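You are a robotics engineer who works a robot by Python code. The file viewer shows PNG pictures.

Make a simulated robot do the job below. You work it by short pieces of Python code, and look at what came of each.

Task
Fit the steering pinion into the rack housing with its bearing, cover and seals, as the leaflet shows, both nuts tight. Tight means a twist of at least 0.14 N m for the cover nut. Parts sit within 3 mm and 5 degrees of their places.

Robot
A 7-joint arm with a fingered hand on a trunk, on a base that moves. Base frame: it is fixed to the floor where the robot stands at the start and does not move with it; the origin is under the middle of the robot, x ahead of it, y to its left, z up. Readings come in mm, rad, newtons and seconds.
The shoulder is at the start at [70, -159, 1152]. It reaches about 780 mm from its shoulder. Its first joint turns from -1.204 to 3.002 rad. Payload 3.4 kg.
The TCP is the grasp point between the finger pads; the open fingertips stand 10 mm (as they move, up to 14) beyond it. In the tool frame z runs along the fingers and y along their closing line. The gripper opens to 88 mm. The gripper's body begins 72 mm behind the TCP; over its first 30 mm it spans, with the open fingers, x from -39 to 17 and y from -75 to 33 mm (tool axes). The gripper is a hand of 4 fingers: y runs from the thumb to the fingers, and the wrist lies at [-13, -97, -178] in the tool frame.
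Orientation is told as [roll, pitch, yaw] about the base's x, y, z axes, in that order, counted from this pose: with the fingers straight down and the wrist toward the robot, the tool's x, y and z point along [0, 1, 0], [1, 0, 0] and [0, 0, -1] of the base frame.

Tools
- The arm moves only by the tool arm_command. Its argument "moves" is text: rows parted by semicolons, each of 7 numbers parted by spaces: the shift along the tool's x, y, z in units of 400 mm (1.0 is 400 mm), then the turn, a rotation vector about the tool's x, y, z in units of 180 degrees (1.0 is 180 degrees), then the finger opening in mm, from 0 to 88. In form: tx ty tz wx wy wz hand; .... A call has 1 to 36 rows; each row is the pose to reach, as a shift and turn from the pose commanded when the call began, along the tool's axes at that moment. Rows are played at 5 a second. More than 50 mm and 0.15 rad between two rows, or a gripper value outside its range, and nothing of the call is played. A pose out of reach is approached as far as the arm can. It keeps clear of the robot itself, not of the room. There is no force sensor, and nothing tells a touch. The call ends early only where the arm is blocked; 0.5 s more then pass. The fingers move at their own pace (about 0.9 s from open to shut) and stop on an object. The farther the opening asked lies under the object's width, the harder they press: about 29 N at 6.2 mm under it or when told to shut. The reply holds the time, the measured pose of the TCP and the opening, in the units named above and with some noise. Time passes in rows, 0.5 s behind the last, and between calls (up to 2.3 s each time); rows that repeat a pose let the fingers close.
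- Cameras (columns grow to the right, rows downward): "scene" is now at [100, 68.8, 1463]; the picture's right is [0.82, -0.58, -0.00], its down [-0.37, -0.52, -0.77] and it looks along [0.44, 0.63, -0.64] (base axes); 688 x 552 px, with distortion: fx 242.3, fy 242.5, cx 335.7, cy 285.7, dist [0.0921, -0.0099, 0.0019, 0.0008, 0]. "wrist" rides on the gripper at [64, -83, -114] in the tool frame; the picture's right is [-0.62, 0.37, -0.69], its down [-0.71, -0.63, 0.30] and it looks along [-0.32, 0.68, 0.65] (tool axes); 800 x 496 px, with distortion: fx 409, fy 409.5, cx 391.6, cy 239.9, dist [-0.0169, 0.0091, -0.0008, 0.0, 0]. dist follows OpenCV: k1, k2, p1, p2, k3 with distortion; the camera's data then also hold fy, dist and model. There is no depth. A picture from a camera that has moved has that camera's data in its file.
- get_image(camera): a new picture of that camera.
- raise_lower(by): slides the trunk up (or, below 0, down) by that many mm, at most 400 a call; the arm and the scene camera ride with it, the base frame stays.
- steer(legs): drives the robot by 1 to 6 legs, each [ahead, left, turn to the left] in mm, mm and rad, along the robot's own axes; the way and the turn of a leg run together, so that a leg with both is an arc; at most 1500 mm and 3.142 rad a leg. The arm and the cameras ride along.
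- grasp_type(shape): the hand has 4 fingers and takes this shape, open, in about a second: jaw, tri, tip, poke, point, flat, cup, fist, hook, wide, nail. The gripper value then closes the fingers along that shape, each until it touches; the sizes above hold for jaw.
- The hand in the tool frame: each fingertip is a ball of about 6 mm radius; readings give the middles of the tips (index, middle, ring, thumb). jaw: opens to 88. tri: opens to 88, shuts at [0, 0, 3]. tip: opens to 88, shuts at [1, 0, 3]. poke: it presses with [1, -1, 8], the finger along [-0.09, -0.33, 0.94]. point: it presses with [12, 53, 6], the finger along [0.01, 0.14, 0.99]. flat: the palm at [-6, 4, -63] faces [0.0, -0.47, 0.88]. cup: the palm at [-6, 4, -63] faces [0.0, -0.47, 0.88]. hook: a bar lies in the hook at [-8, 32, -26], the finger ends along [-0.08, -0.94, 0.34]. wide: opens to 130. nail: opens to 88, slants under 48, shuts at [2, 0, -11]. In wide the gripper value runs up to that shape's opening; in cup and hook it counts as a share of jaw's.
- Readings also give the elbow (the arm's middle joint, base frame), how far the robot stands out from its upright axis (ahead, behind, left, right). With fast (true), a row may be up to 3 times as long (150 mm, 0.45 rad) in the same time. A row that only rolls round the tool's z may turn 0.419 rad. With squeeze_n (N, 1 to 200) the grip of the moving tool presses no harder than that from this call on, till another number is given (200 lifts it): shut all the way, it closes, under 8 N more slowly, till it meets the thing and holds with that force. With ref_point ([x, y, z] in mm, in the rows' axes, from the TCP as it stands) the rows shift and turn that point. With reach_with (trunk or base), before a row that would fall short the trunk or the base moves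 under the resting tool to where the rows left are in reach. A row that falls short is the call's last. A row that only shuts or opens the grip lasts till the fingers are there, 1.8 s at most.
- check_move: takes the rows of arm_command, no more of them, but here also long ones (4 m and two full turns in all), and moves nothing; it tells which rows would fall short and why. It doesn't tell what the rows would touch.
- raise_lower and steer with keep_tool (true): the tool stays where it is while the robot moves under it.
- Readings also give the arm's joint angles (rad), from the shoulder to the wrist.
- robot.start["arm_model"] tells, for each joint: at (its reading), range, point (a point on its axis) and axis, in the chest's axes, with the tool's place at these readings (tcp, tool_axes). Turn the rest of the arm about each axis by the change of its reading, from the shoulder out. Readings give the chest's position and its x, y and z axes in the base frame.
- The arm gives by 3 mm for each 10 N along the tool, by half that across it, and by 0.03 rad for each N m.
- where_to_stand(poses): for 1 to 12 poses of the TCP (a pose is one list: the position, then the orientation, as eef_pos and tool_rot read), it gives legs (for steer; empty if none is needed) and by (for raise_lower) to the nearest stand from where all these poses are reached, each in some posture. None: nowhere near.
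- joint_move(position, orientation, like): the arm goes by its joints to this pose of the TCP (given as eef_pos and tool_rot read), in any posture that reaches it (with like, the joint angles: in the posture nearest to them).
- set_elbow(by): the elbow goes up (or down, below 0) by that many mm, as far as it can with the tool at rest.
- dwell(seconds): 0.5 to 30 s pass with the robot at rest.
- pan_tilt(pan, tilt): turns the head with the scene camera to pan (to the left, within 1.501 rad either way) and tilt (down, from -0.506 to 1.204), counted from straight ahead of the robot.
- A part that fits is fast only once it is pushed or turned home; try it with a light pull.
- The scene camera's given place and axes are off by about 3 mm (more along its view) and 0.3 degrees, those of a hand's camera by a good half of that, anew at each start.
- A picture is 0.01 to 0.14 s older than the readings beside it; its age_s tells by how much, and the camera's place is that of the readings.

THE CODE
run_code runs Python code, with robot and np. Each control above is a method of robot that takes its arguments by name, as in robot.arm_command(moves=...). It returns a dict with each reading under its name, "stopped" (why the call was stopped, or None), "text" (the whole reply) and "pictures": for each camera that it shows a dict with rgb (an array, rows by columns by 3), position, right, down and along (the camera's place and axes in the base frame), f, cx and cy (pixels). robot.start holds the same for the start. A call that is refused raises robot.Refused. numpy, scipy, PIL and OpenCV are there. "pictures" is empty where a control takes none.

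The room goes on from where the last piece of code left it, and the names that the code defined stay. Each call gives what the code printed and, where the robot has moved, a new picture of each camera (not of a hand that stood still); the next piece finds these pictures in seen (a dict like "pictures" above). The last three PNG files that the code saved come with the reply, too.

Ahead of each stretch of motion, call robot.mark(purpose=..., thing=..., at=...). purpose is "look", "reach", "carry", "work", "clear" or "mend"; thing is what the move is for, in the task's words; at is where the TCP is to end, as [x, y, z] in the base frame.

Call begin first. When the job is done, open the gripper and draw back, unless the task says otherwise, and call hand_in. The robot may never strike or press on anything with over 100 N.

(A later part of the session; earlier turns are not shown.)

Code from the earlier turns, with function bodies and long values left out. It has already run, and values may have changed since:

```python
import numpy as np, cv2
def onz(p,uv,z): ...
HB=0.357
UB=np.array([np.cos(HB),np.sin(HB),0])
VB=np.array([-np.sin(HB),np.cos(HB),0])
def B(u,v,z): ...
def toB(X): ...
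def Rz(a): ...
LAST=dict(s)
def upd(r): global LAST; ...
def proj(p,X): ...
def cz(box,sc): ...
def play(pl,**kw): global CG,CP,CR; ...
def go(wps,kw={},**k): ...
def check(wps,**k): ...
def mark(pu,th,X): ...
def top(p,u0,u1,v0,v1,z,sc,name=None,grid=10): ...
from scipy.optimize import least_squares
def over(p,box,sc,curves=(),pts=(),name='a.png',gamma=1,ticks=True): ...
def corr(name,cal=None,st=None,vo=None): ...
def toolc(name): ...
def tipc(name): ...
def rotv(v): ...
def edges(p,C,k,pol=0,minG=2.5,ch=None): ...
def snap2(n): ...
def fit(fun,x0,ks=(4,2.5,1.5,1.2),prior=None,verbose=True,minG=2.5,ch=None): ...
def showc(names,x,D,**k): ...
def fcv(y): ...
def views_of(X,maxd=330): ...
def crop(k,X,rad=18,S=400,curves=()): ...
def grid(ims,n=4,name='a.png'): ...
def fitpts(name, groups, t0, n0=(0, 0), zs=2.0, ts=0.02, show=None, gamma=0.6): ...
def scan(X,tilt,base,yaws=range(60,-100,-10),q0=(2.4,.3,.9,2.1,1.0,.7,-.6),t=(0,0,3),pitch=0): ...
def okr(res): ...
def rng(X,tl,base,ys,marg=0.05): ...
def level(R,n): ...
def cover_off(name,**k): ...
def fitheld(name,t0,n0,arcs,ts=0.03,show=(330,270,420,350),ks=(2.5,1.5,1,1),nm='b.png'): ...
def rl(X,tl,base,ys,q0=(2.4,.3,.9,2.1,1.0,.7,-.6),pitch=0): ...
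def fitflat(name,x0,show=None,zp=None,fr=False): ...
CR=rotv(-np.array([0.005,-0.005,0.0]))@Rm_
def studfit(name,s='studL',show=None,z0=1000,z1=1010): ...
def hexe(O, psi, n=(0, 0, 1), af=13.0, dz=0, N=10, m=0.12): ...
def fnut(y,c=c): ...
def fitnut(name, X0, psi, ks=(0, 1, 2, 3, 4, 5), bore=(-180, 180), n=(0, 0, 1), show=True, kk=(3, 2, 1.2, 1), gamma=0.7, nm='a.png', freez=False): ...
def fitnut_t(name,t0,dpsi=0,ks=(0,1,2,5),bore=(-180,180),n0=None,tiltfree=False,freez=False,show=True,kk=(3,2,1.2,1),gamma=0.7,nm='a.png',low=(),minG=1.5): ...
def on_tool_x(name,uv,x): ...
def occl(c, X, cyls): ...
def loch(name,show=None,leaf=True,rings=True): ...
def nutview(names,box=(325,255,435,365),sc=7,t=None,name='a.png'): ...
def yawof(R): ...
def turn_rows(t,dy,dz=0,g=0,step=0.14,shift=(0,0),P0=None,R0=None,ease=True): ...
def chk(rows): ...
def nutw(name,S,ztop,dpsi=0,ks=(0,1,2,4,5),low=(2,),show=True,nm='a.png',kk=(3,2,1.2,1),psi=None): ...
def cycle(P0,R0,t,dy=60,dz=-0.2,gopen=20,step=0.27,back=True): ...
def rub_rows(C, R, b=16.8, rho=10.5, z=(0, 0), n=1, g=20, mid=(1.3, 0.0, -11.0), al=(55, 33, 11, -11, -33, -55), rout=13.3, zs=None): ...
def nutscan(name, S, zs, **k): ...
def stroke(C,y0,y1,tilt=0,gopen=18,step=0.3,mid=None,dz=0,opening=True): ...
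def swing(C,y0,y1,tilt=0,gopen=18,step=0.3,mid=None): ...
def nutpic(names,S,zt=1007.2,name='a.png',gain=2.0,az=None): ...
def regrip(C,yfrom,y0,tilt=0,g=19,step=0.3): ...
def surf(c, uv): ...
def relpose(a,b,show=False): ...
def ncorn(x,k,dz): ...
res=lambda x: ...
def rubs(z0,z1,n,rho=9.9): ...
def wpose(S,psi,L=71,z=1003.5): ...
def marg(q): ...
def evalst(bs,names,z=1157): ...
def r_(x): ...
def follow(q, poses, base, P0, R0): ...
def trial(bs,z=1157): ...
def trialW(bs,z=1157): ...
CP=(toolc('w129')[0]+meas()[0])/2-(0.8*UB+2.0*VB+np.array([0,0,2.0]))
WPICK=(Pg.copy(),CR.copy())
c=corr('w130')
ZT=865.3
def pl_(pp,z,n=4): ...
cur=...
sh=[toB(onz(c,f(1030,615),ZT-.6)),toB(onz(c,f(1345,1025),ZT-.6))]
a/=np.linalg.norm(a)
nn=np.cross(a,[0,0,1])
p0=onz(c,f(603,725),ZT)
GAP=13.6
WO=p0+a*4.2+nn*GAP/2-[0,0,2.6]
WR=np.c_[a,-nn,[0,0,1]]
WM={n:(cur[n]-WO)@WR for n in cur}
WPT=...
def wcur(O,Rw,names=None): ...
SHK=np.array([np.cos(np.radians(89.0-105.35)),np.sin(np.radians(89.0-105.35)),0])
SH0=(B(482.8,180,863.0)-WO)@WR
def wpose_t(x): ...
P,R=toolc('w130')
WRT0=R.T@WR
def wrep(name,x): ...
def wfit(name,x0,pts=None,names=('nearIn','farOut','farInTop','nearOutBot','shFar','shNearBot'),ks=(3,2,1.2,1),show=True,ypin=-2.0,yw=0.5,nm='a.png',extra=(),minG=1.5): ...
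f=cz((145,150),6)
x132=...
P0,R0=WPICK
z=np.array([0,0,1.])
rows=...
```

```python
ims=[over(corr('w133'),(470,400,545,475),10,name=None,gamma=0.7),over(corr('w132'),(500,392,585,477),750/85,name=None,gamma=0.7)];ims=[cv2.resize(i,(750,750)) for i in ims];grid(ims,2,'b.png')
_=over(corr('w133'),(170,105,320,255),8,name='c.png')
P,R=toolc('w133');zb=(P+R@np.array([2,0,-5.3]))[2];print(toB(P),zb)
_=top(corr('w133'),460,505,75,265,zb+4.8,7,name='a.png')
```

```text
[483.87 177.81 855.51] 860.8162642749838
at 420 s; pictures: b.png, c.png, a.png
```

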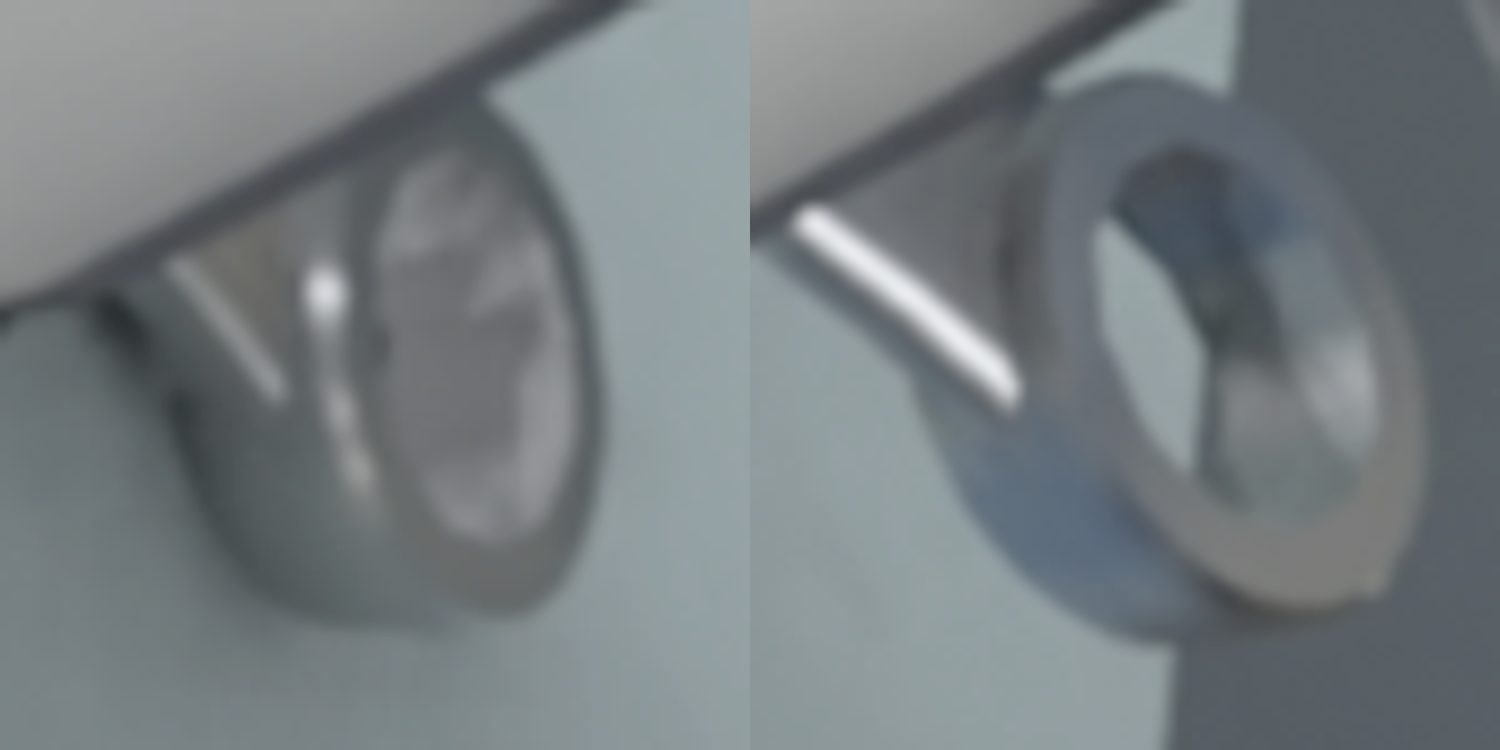

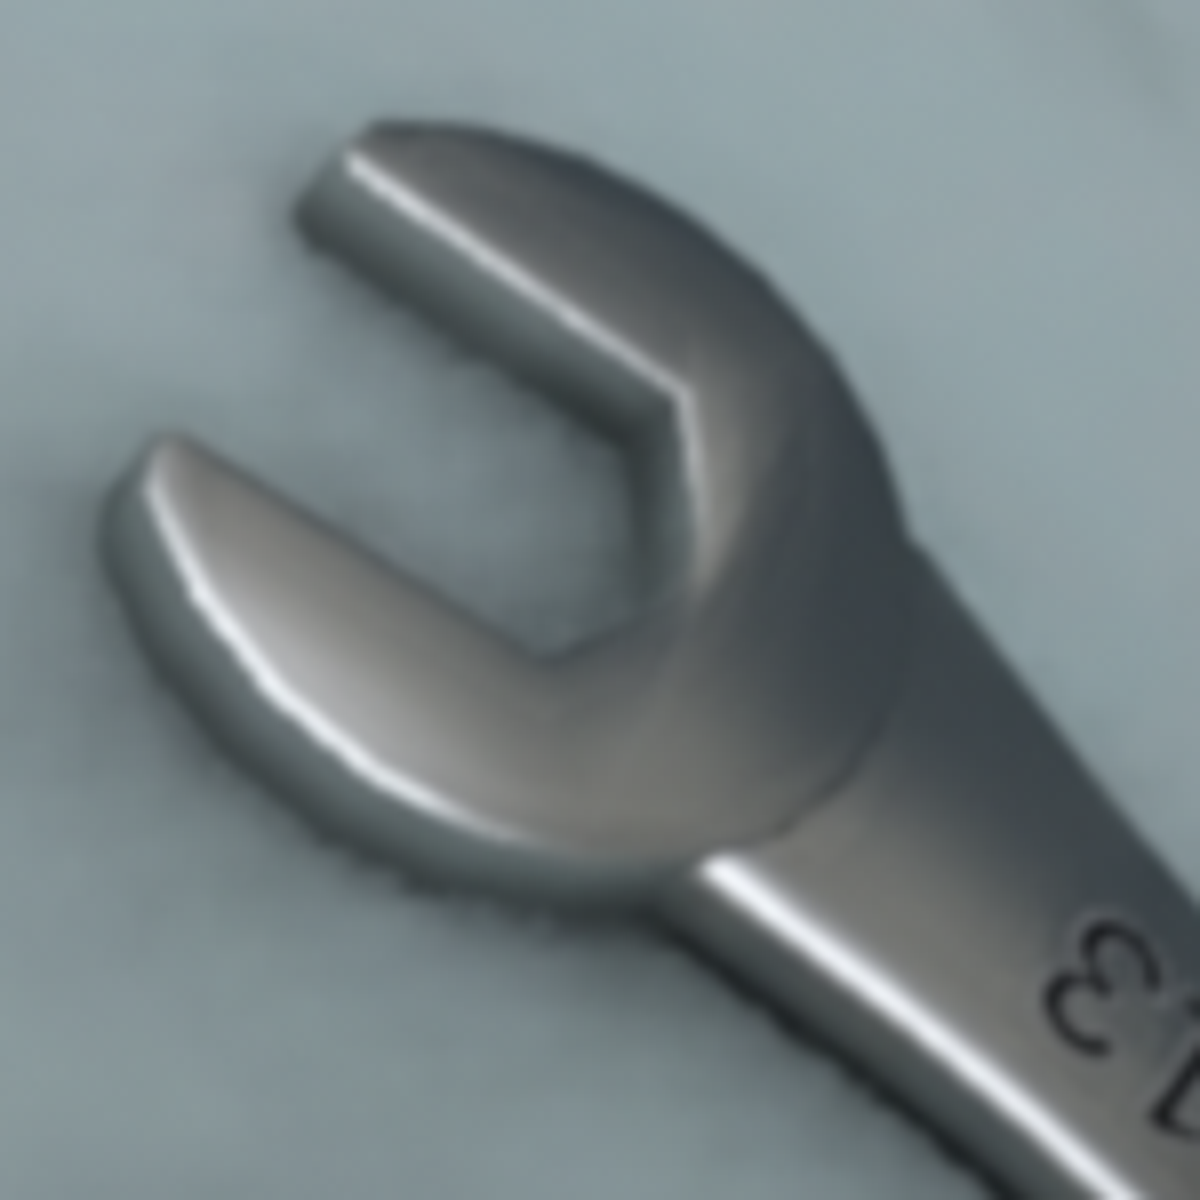

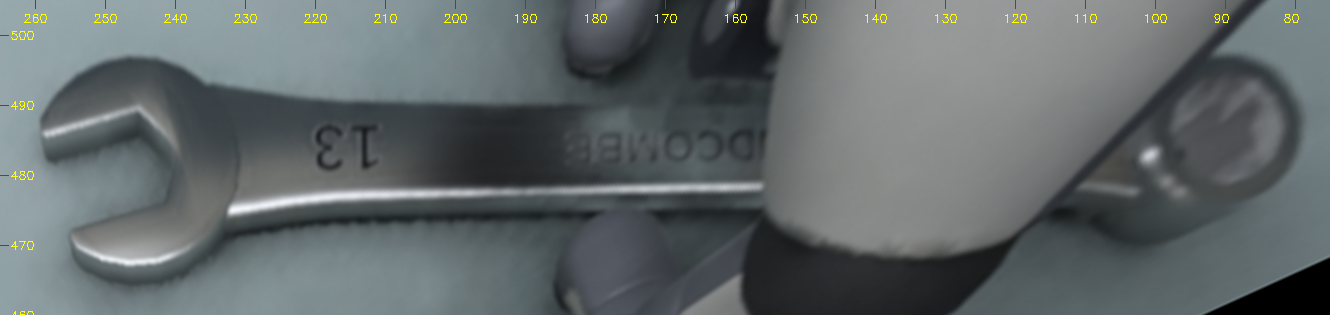

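```python
P1=CP.copy();WPICK=(P1.copy(),CR.copy())
play([(P1,CR,0)],squeeze_n=8);print(LAST['fingertips'])
play([(P1+z*h,CR,0) for h in (4,9,14,18)]);print(LAST['fingertips']);snap2('134')
_=over(corr('w134'),(140,90,580,490),3,name='a.png')
```

```text
t 420.4 tcp [483.71 178.3  856.6 ] meas-cmd [1.17 2.96 4.61] rot [0.005, -0.013, -0.0049] w 11.3 q [1.731, 0.934, 0.843, 1.173, 1.47, 0.492, -2.452] chest z 1157.0
[[1.7, 10.2, -9.7], [-7.5, -3.6, -40.3], [-21.5, -6.4, -45.7], [1.8, -13.5, -10.9]]
t 421.8 tcp [484.   178.51 873.4 ] meas-cmd [1.46 3.17 3.41] rot [0.005, -0.013, -0.0049] w 4.5 q [1.775, 0.953, 0.845, 1.201, 1.475, 0.531, -2.468] chest z 1157.0
[[2.6, 6.8, -10.6], [-6.5, -2.2, -49.7], [-21.0, -4.9, -54.1], [1.7, -13.5, -9.3]]
at 422 s; pictures: scene, wrist, a.png
```

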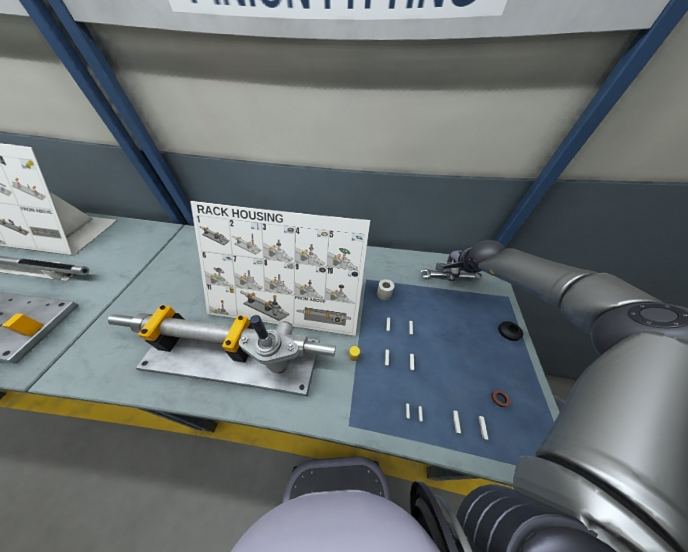

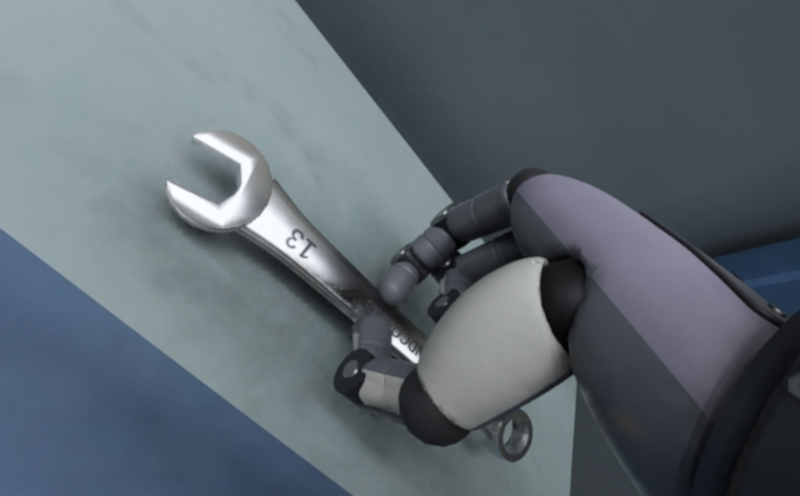

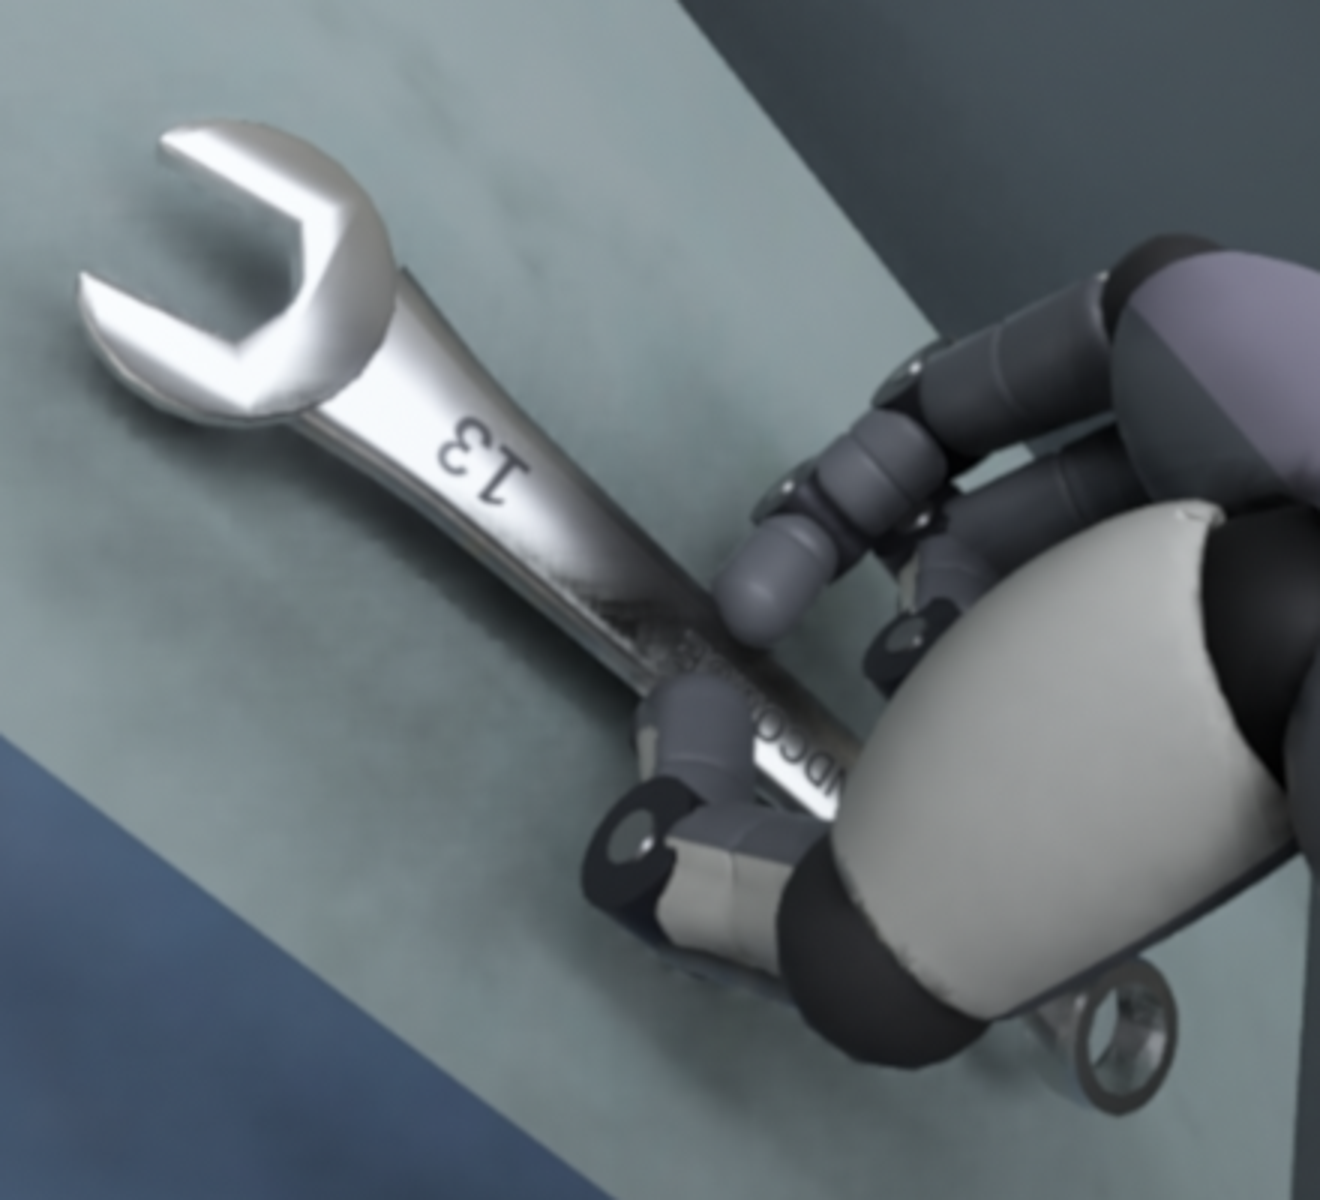

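```python
f=cz((140,90),3)
x134=wfit('w134',[69,-2,-3,30,-3,0],pts={'nt':f(80,274),'ft':f(163,140),'fi':f(304,218),'ni':f(238,345),'notch':f(398,268),'three':f(470,440)},ks=(1.5,1.2,1),names=('nearIn','farOut','farInTop','shFar'))
print(rotv(np.radians(x134[3:6])).round(2))
```

```text
fit [70.03, -7.12, -3.5, -14.01, -1.56, -3.26] n [(0, 13), (26, 29), (13, 13), (26, 26)] med 0.13 sd [0.18, 0.84, 1.12, 1.62, 1.33, 0.82]
w134 x [70.03, -7.12, -3.5, -14.01, -1.56, -3.26] | shank at pinch [ 2.6 -2.1 -6.5] lever 67.7 | world [478.49 247.1  876.45] jaw az 108.0 pitch(head up) -2.1 roll 14.0
[[ 1.    0.06 -0.02]
 [-0.05  0.97  0.24]
 [ 0.03 -0.24  0.97]]
at 422 s; pictures: a.png
```

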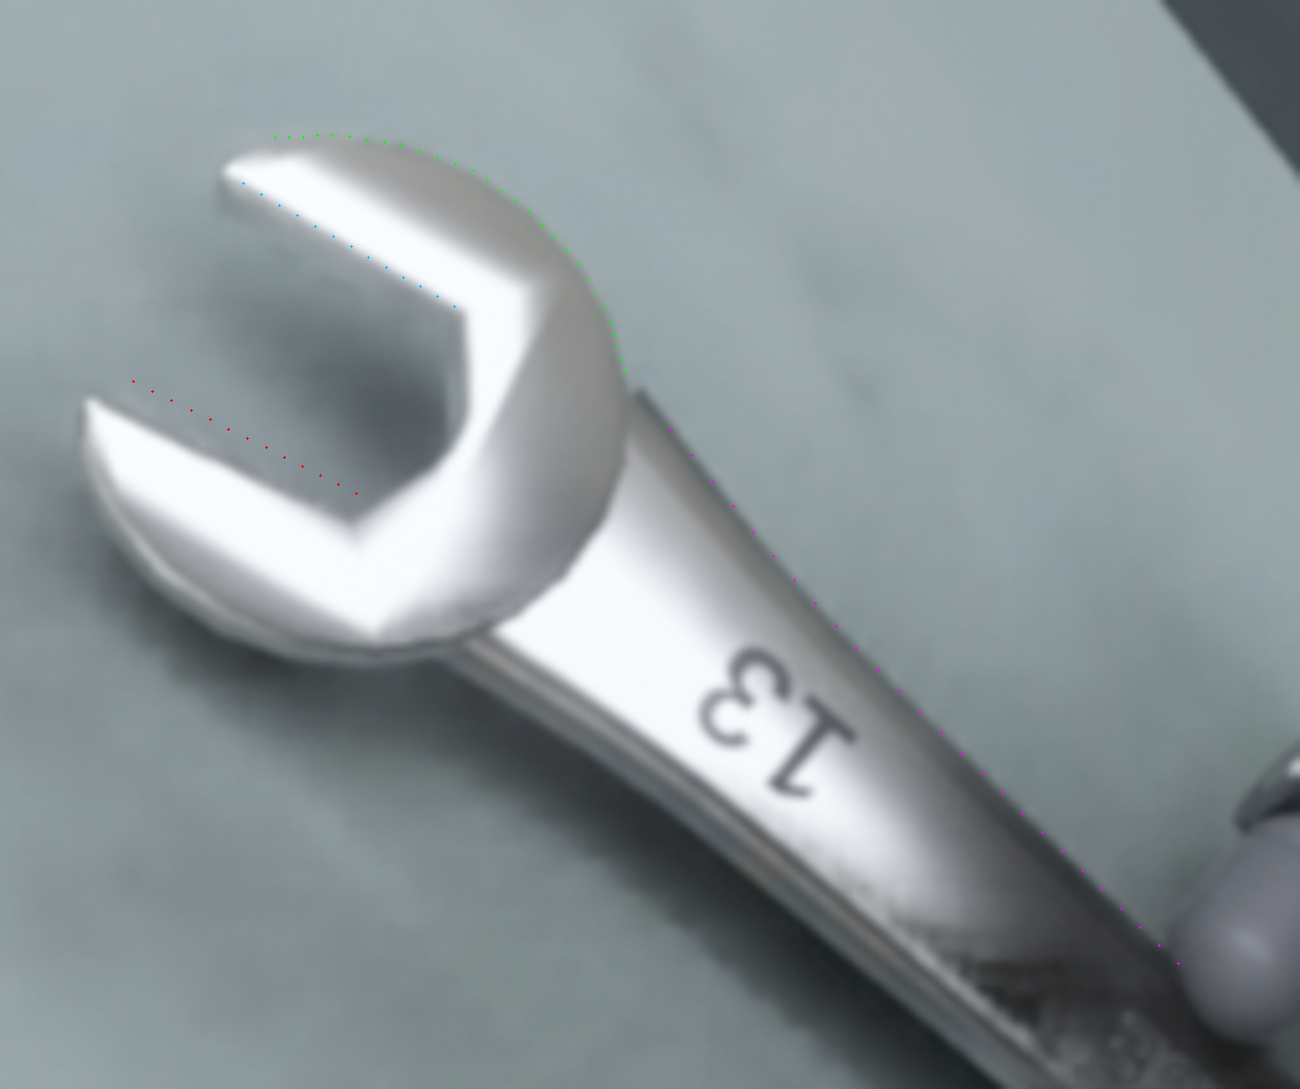

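```python
f=cz((170,105),8)
pt133={'nt':f(170,433),'ft':f(349,155),'fi':f(683,393),'ni':f(543,657),'notch':f(912,540),'three':f(1105,985)}
x133=wfit('w133',[69,-2,-7,0,0,0],pts=pt133,ks=(1.5,1.2,1),yw=0.0,show=False)
f=cz((140,90),3)
c=corr('w134');P,R=toolc('w134')
_=over(c,(155,120,325,275),8,name='a.png');_=over(c,(335,265,435,365),10,tipc('w134'),name='b.png',gamma=0.6)
```

```text
fit [69.38, -4.87, -9.24, 0.73, -0.05, -1.55] n [(13, 13), (29, 29), (13, 13), (15, 21), (26, 26), (26, 26)] med 0.12 sd [0.1, 0.35, 0.47, 0.49, 0.41, 0.32]
w133 x [69.38, -4.87, -9.24, 0.73, -0.05, -1.55] | shank at pinch [ 2.6 -1.5 -9.6] lever 66.9 | world [480.42 247.28 864.81] jaw az 106.9 pitch(head up) -0.0 roll -0.7
at 422 s; pictures: a.png, b.png
```

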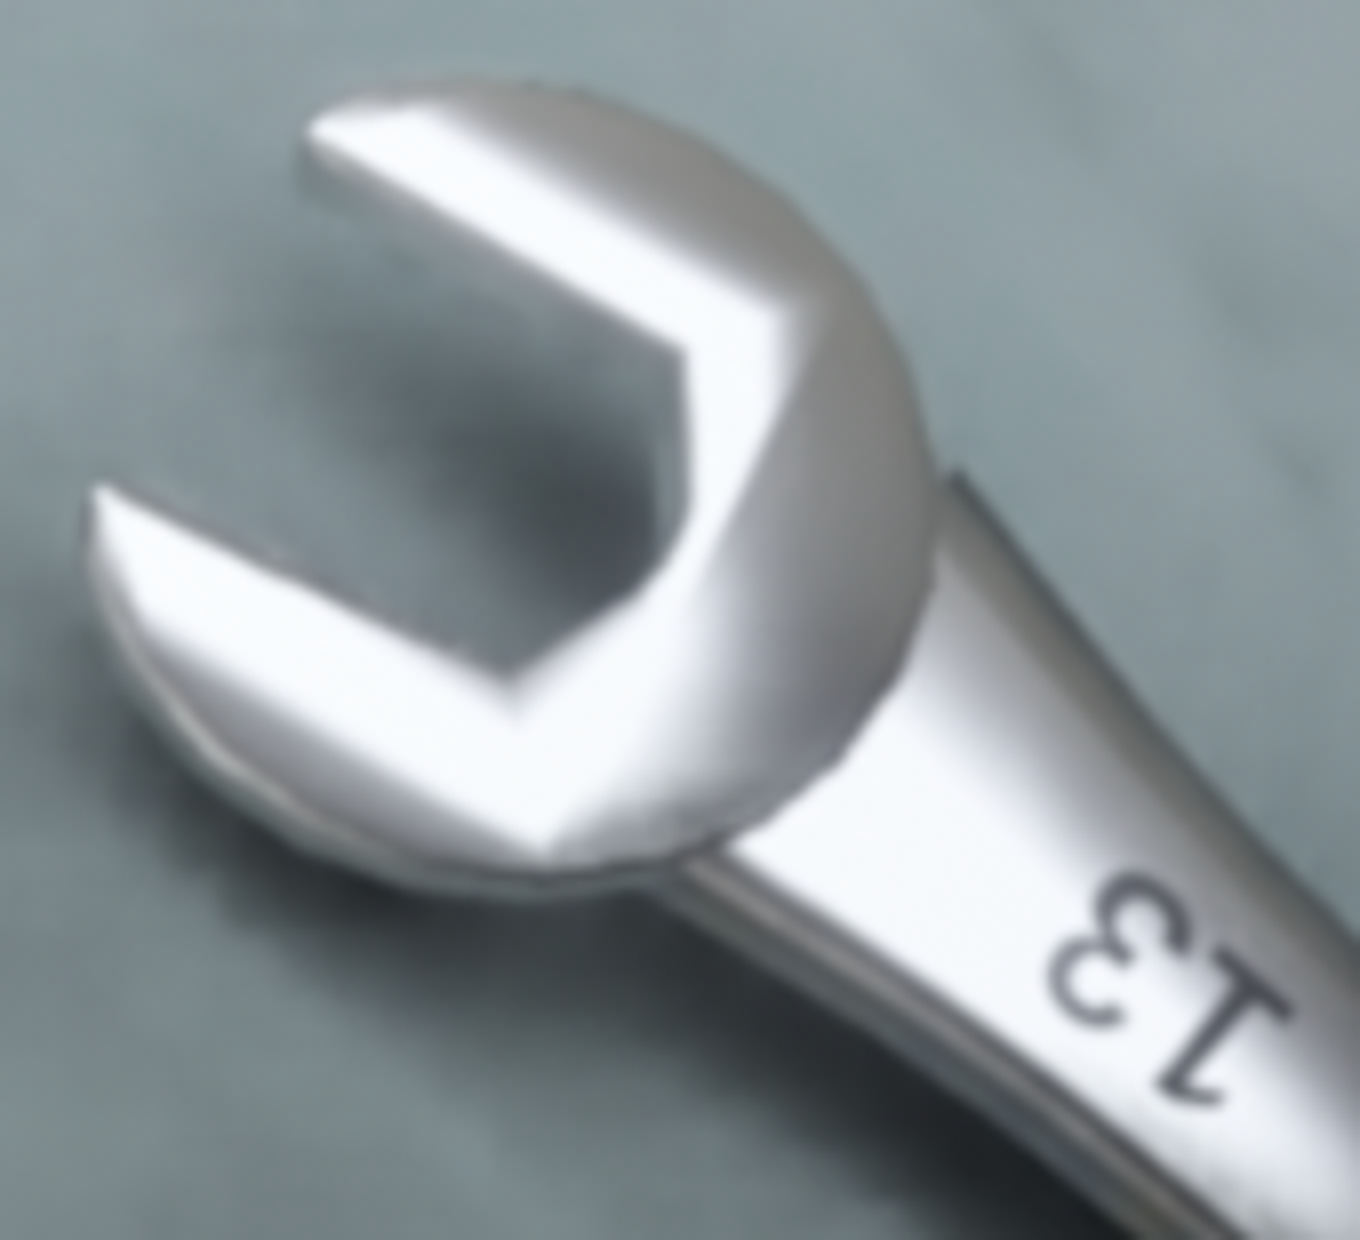

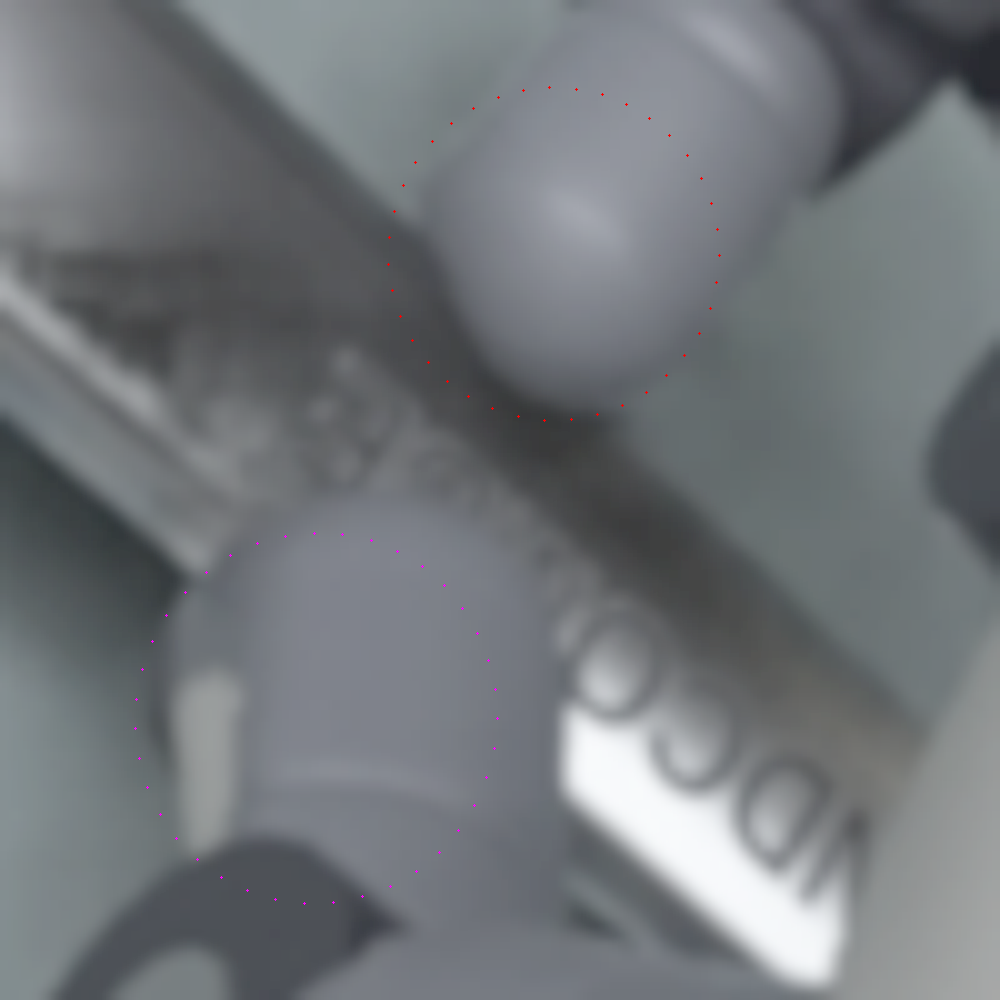

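```python
for n in WM: WM[n]=WM[n]*1.012
for n in WPT: WPT[n]=WPT[n]*1.012
SH0=SH0*1.012
f=cz((155,120),8)
pt134={'nt':f(98,484),'ft':f(308,130),'fi':f(690,345),'ni':f(508,680),'notch':f(945,480),'three':f(1118,945)}
def wpts(name,pts,x0,yw=0.5,ypin=-2.5):
    c=corr(name);P,R=toolc(name)
    def rr(x):
        t,Q=wpose_t(x);d=Q@SHK;s0=t+Q@SH0;g=s0+d*(2.6-s0[0])/d[0]
        return np.r_[np.concatenate([proj(c,P+R@(t+Q@WPT[n]))[0]-uv for n,uv in pts.items()]),(g[1]-ypin)*yw]
    o=least_squares(rr,x0);print(o.fun.round(1));wrep(name,o.x);return o.x
x=wpts('w134',pt134,[69,-6,-3,-25,-2,-3]);x=wpts('w134',pt134,[69,-6,-3,-25,-2,-3],yw=0)
x134=wfit('w134',x,ks=(1.2,1),names=('nearIn','farOut','farInTop','shFar'),yw=0.2,ypin=-2.5)
f=cz((145,150),6)
x132=wfit('w132',x132,ks=(1.5,1),show=False,ypin=-2.6,yw=1)
```

```text
[-0.2 -0.   0.   0.1 -0.3  0.5  0.3 -0.4  0.3 -0.6 -0.1  0.5  0.3]
w134 x [69.96, -8.92, -5.09, -24.38, 3.17, -4.21] | shank at pinch [ 2.6 -2.  -3.5] lever 67.7 | world [476.69 247.07 878.04] jaw az 108.6 pitch(head up) 2.0 roll 24.5
[-0.1  0.1  0.   0.  -0.3  0.5  0.4 -0.3  0.3 -0.6 -0.2  0.4  0. ]
w134 x [69.96, -8.98, -5.19, -24.45, 3.69, -4.42] | shank at pinch [ 2.6 -1.7 -3.1] lever 67.8 | world [476.63 247.08 878.13] jaw az 108.9 pitch(head up) 2.4 roll 24.6
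fit [62.78, -61.26, -68.11, -5.84, 41.2, -34.76] n [(0, 13), (4, 29), (2, 13), (9, 26)] med 0.19 sd [1.02, 1.85, 2.94, 5.72, 1.05, 2.62]
w134 x [62.78, -61.26, -68.11, -5.84, 41.2, -34.76] | shank at pinch [ 2.6 -2.7 -8.3] lever 103.1 | world [423.99 241.06 940.87] jaw az 149.7 pitch(head up) 35.7 roll 21.0
fit [69.39, -5.12, 17.55, 1.02, -21.75, 1.9] n [(13, 13), (29, 29), (13, 13), (7, 21), (26, 26), (26, 26)] med 0.12 sd [0.08, 0.4, 0.62, 0.55, 0.45, 0.28]
w132 x [69.39, -5.12, 17.55, 1.02, -21.75, 1.9] | shank at pinch [ 2.6 -5.6 -9.5] lever 72.1 | world [480.8  243.19 868.12] jaw az 104.7 pitch(head up) -21.8 roll -0.7
at 422 s; pictures: a.png
```

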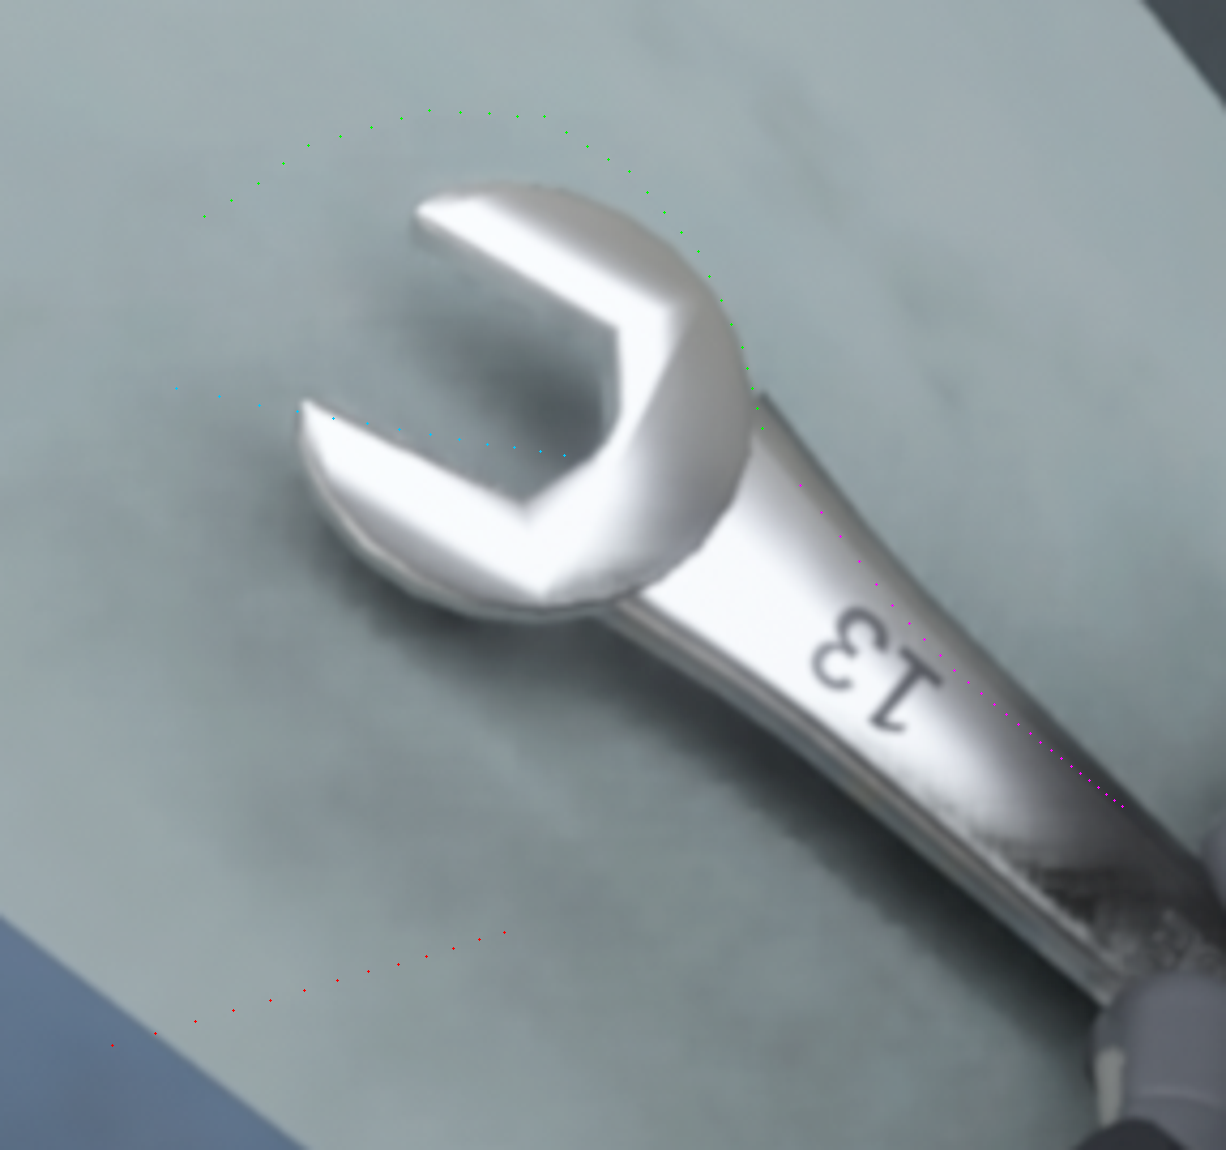

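```python
x134=np.array([69.96,-8.92,-5.09,-24.38,3.17,-4.21])
print(views_of(B(300,320,867),420))
ims=[]
for k_ in ('s134','w77'):
    im=top(corr(k_),180,420,250,410,867,4,grid=20);cv2.putText(im,k_,(300,60),0,0.7,(255,255,0),2);ims.append(im)
grid(ims,2)
```

```text
[('w54', 178), ('w55', 179), ('w53', 205), ('w56', 209), ('w43', 234), ('w44', 234), ('w42', 260), ('w45', 263), ('w65', 302), ('w66', 302), ('w64', 310), ('w67', 311), ('w2', 420)]
at 422 s; pictures: a.png
```

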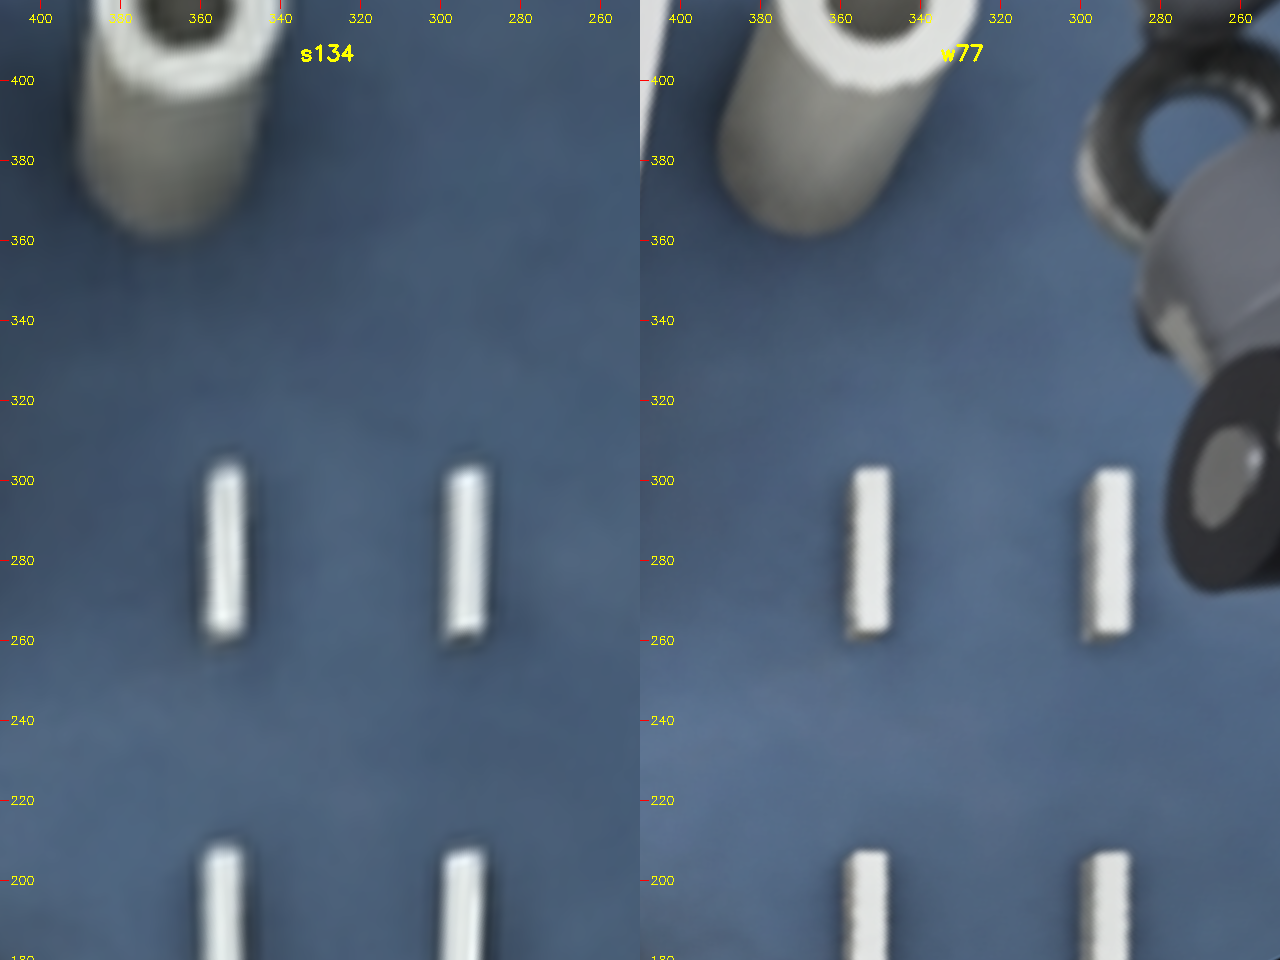

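```python
RT=B(283,323,0);dz_=CP[2]+8
Pr=np.r_[(RT-2.6*VB+2*UB-1*UB-2.5*VB)[:2],dz_+2]
wp=[(np.r_[B(465,180,0)[:2],dz_],CR,0),(np.r_[B(335,232,0)[:2],dz_+2],CR,0),(Pr,CR,0)]
k=dict(step=24,blend=[10,50],acc=4);check(wp,**k);mark('mend','wrench',Pr-[0,0,15]);go(wp,**k);snap2('135');print(LAST['fingertips'])
_=over(corr('w135'),(120,90,600,490),2.8,name='a.png')
```

```text
14 rows: every row is in reach
fingertips at the last pose, as now bent (base frame): [[673.0, 468.0, 892.0], [668.0, 456.0, 930.0], [670.0, 442.0, 935.0], [655.0, 461.0, 891.0]]
t 425.1 tcp [286.39 321.17 881.1 ] meas-cmd [2.39 3.27 1.11] rot [0.0031, -0.0137, -0.0049] w 3.9 q [1.957, 1.134, 0.787, 2.241, 0.696, 1.077, -1.491] chest z 1153.5
[[2.8, 7.9, -10.2], [-6.5, -2.2, -49.7], [-21.2, -3.8, -55.1], [2.1, -13.2, -11.4]]
at 425 s; pictures: scene, wrist, a.png
```

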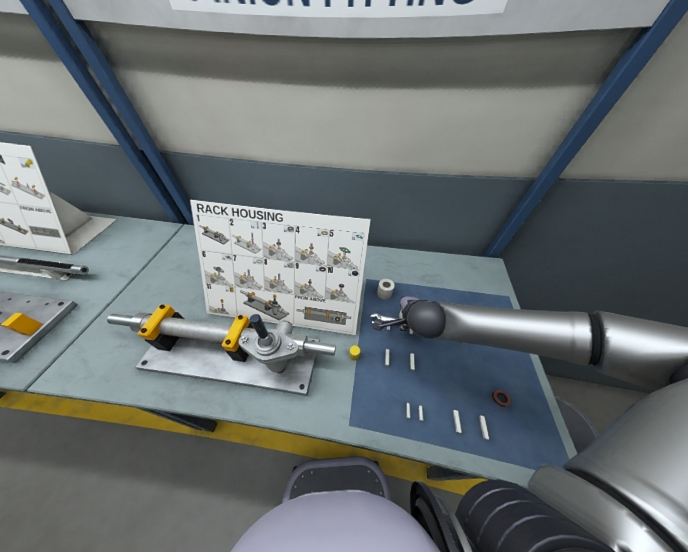

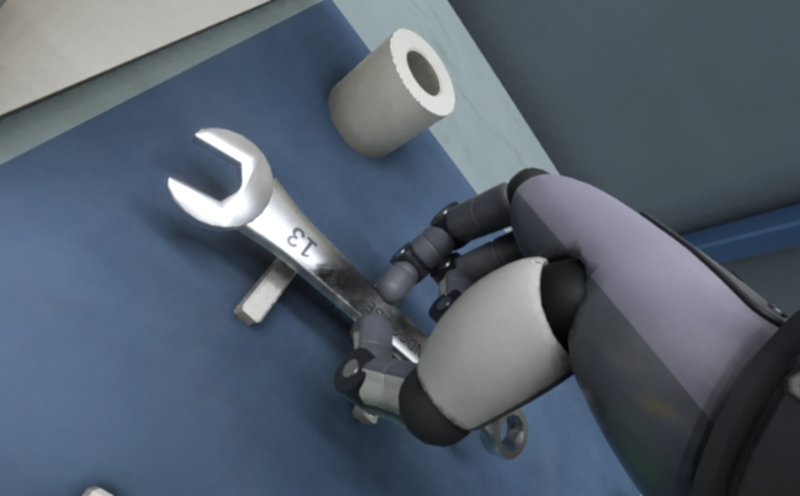

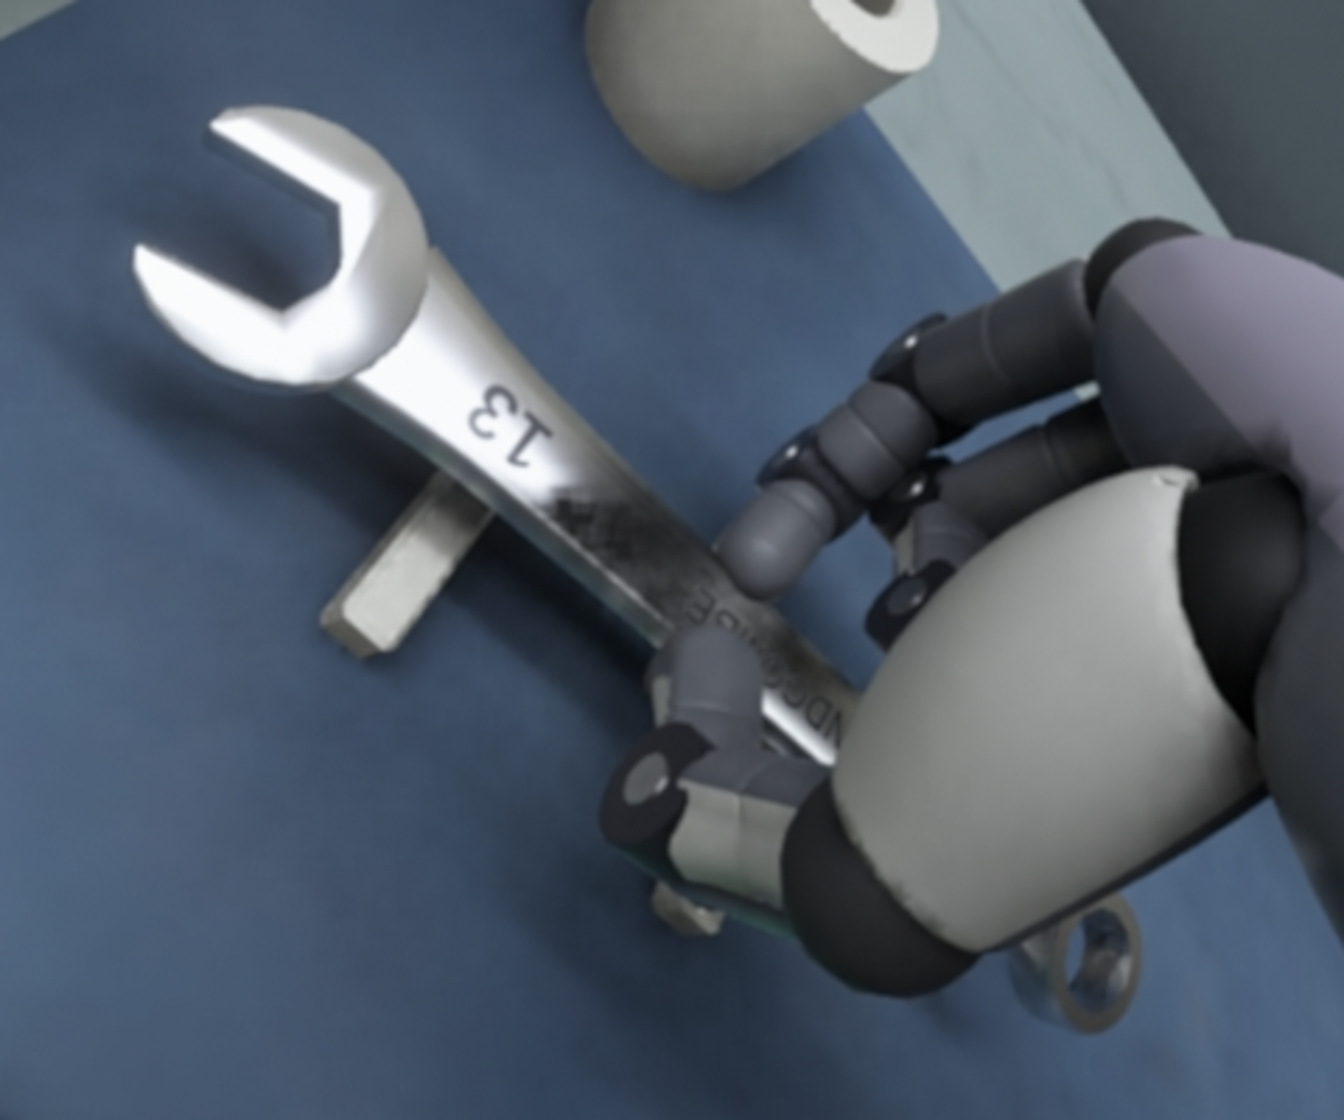

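```python
P0=CP.copy()
rows=[(P0+z*h,CR,0) for h in (-4,-9,-13,-15.5,-17.3)]+[(P0-z*17.3,CR,24),(P0-z*13,CR,24),(P0-z*4,CR,24),(P0+z*3,CR,24)]
play(rows);upd(robot.grasp_type(shape='tri'));CG=88;print(LAST['fingertips']);snap2('136')
_=over(corr('w136'),(140,130,380,370),5.5,name='a.png')
```

```text
t 428.3 tcp [286.86 321.84 884.  ] meas-cmd [2.86 3.94 1.01] rot [0.005, -0.013, -0.0049] w 24.8 q [1.974, 1.133, 0.78, 2.244, 0.709, 1.077, -1.494] chest z 1153.5
[[6.2, 47.5, 2.7], [-7.7, 45.0, 3.8], [-21.2, -5.2, -47.4], [1.0, -49.4, 2.0]]
at 429 s; pictures: scene, wrist, a.png
```

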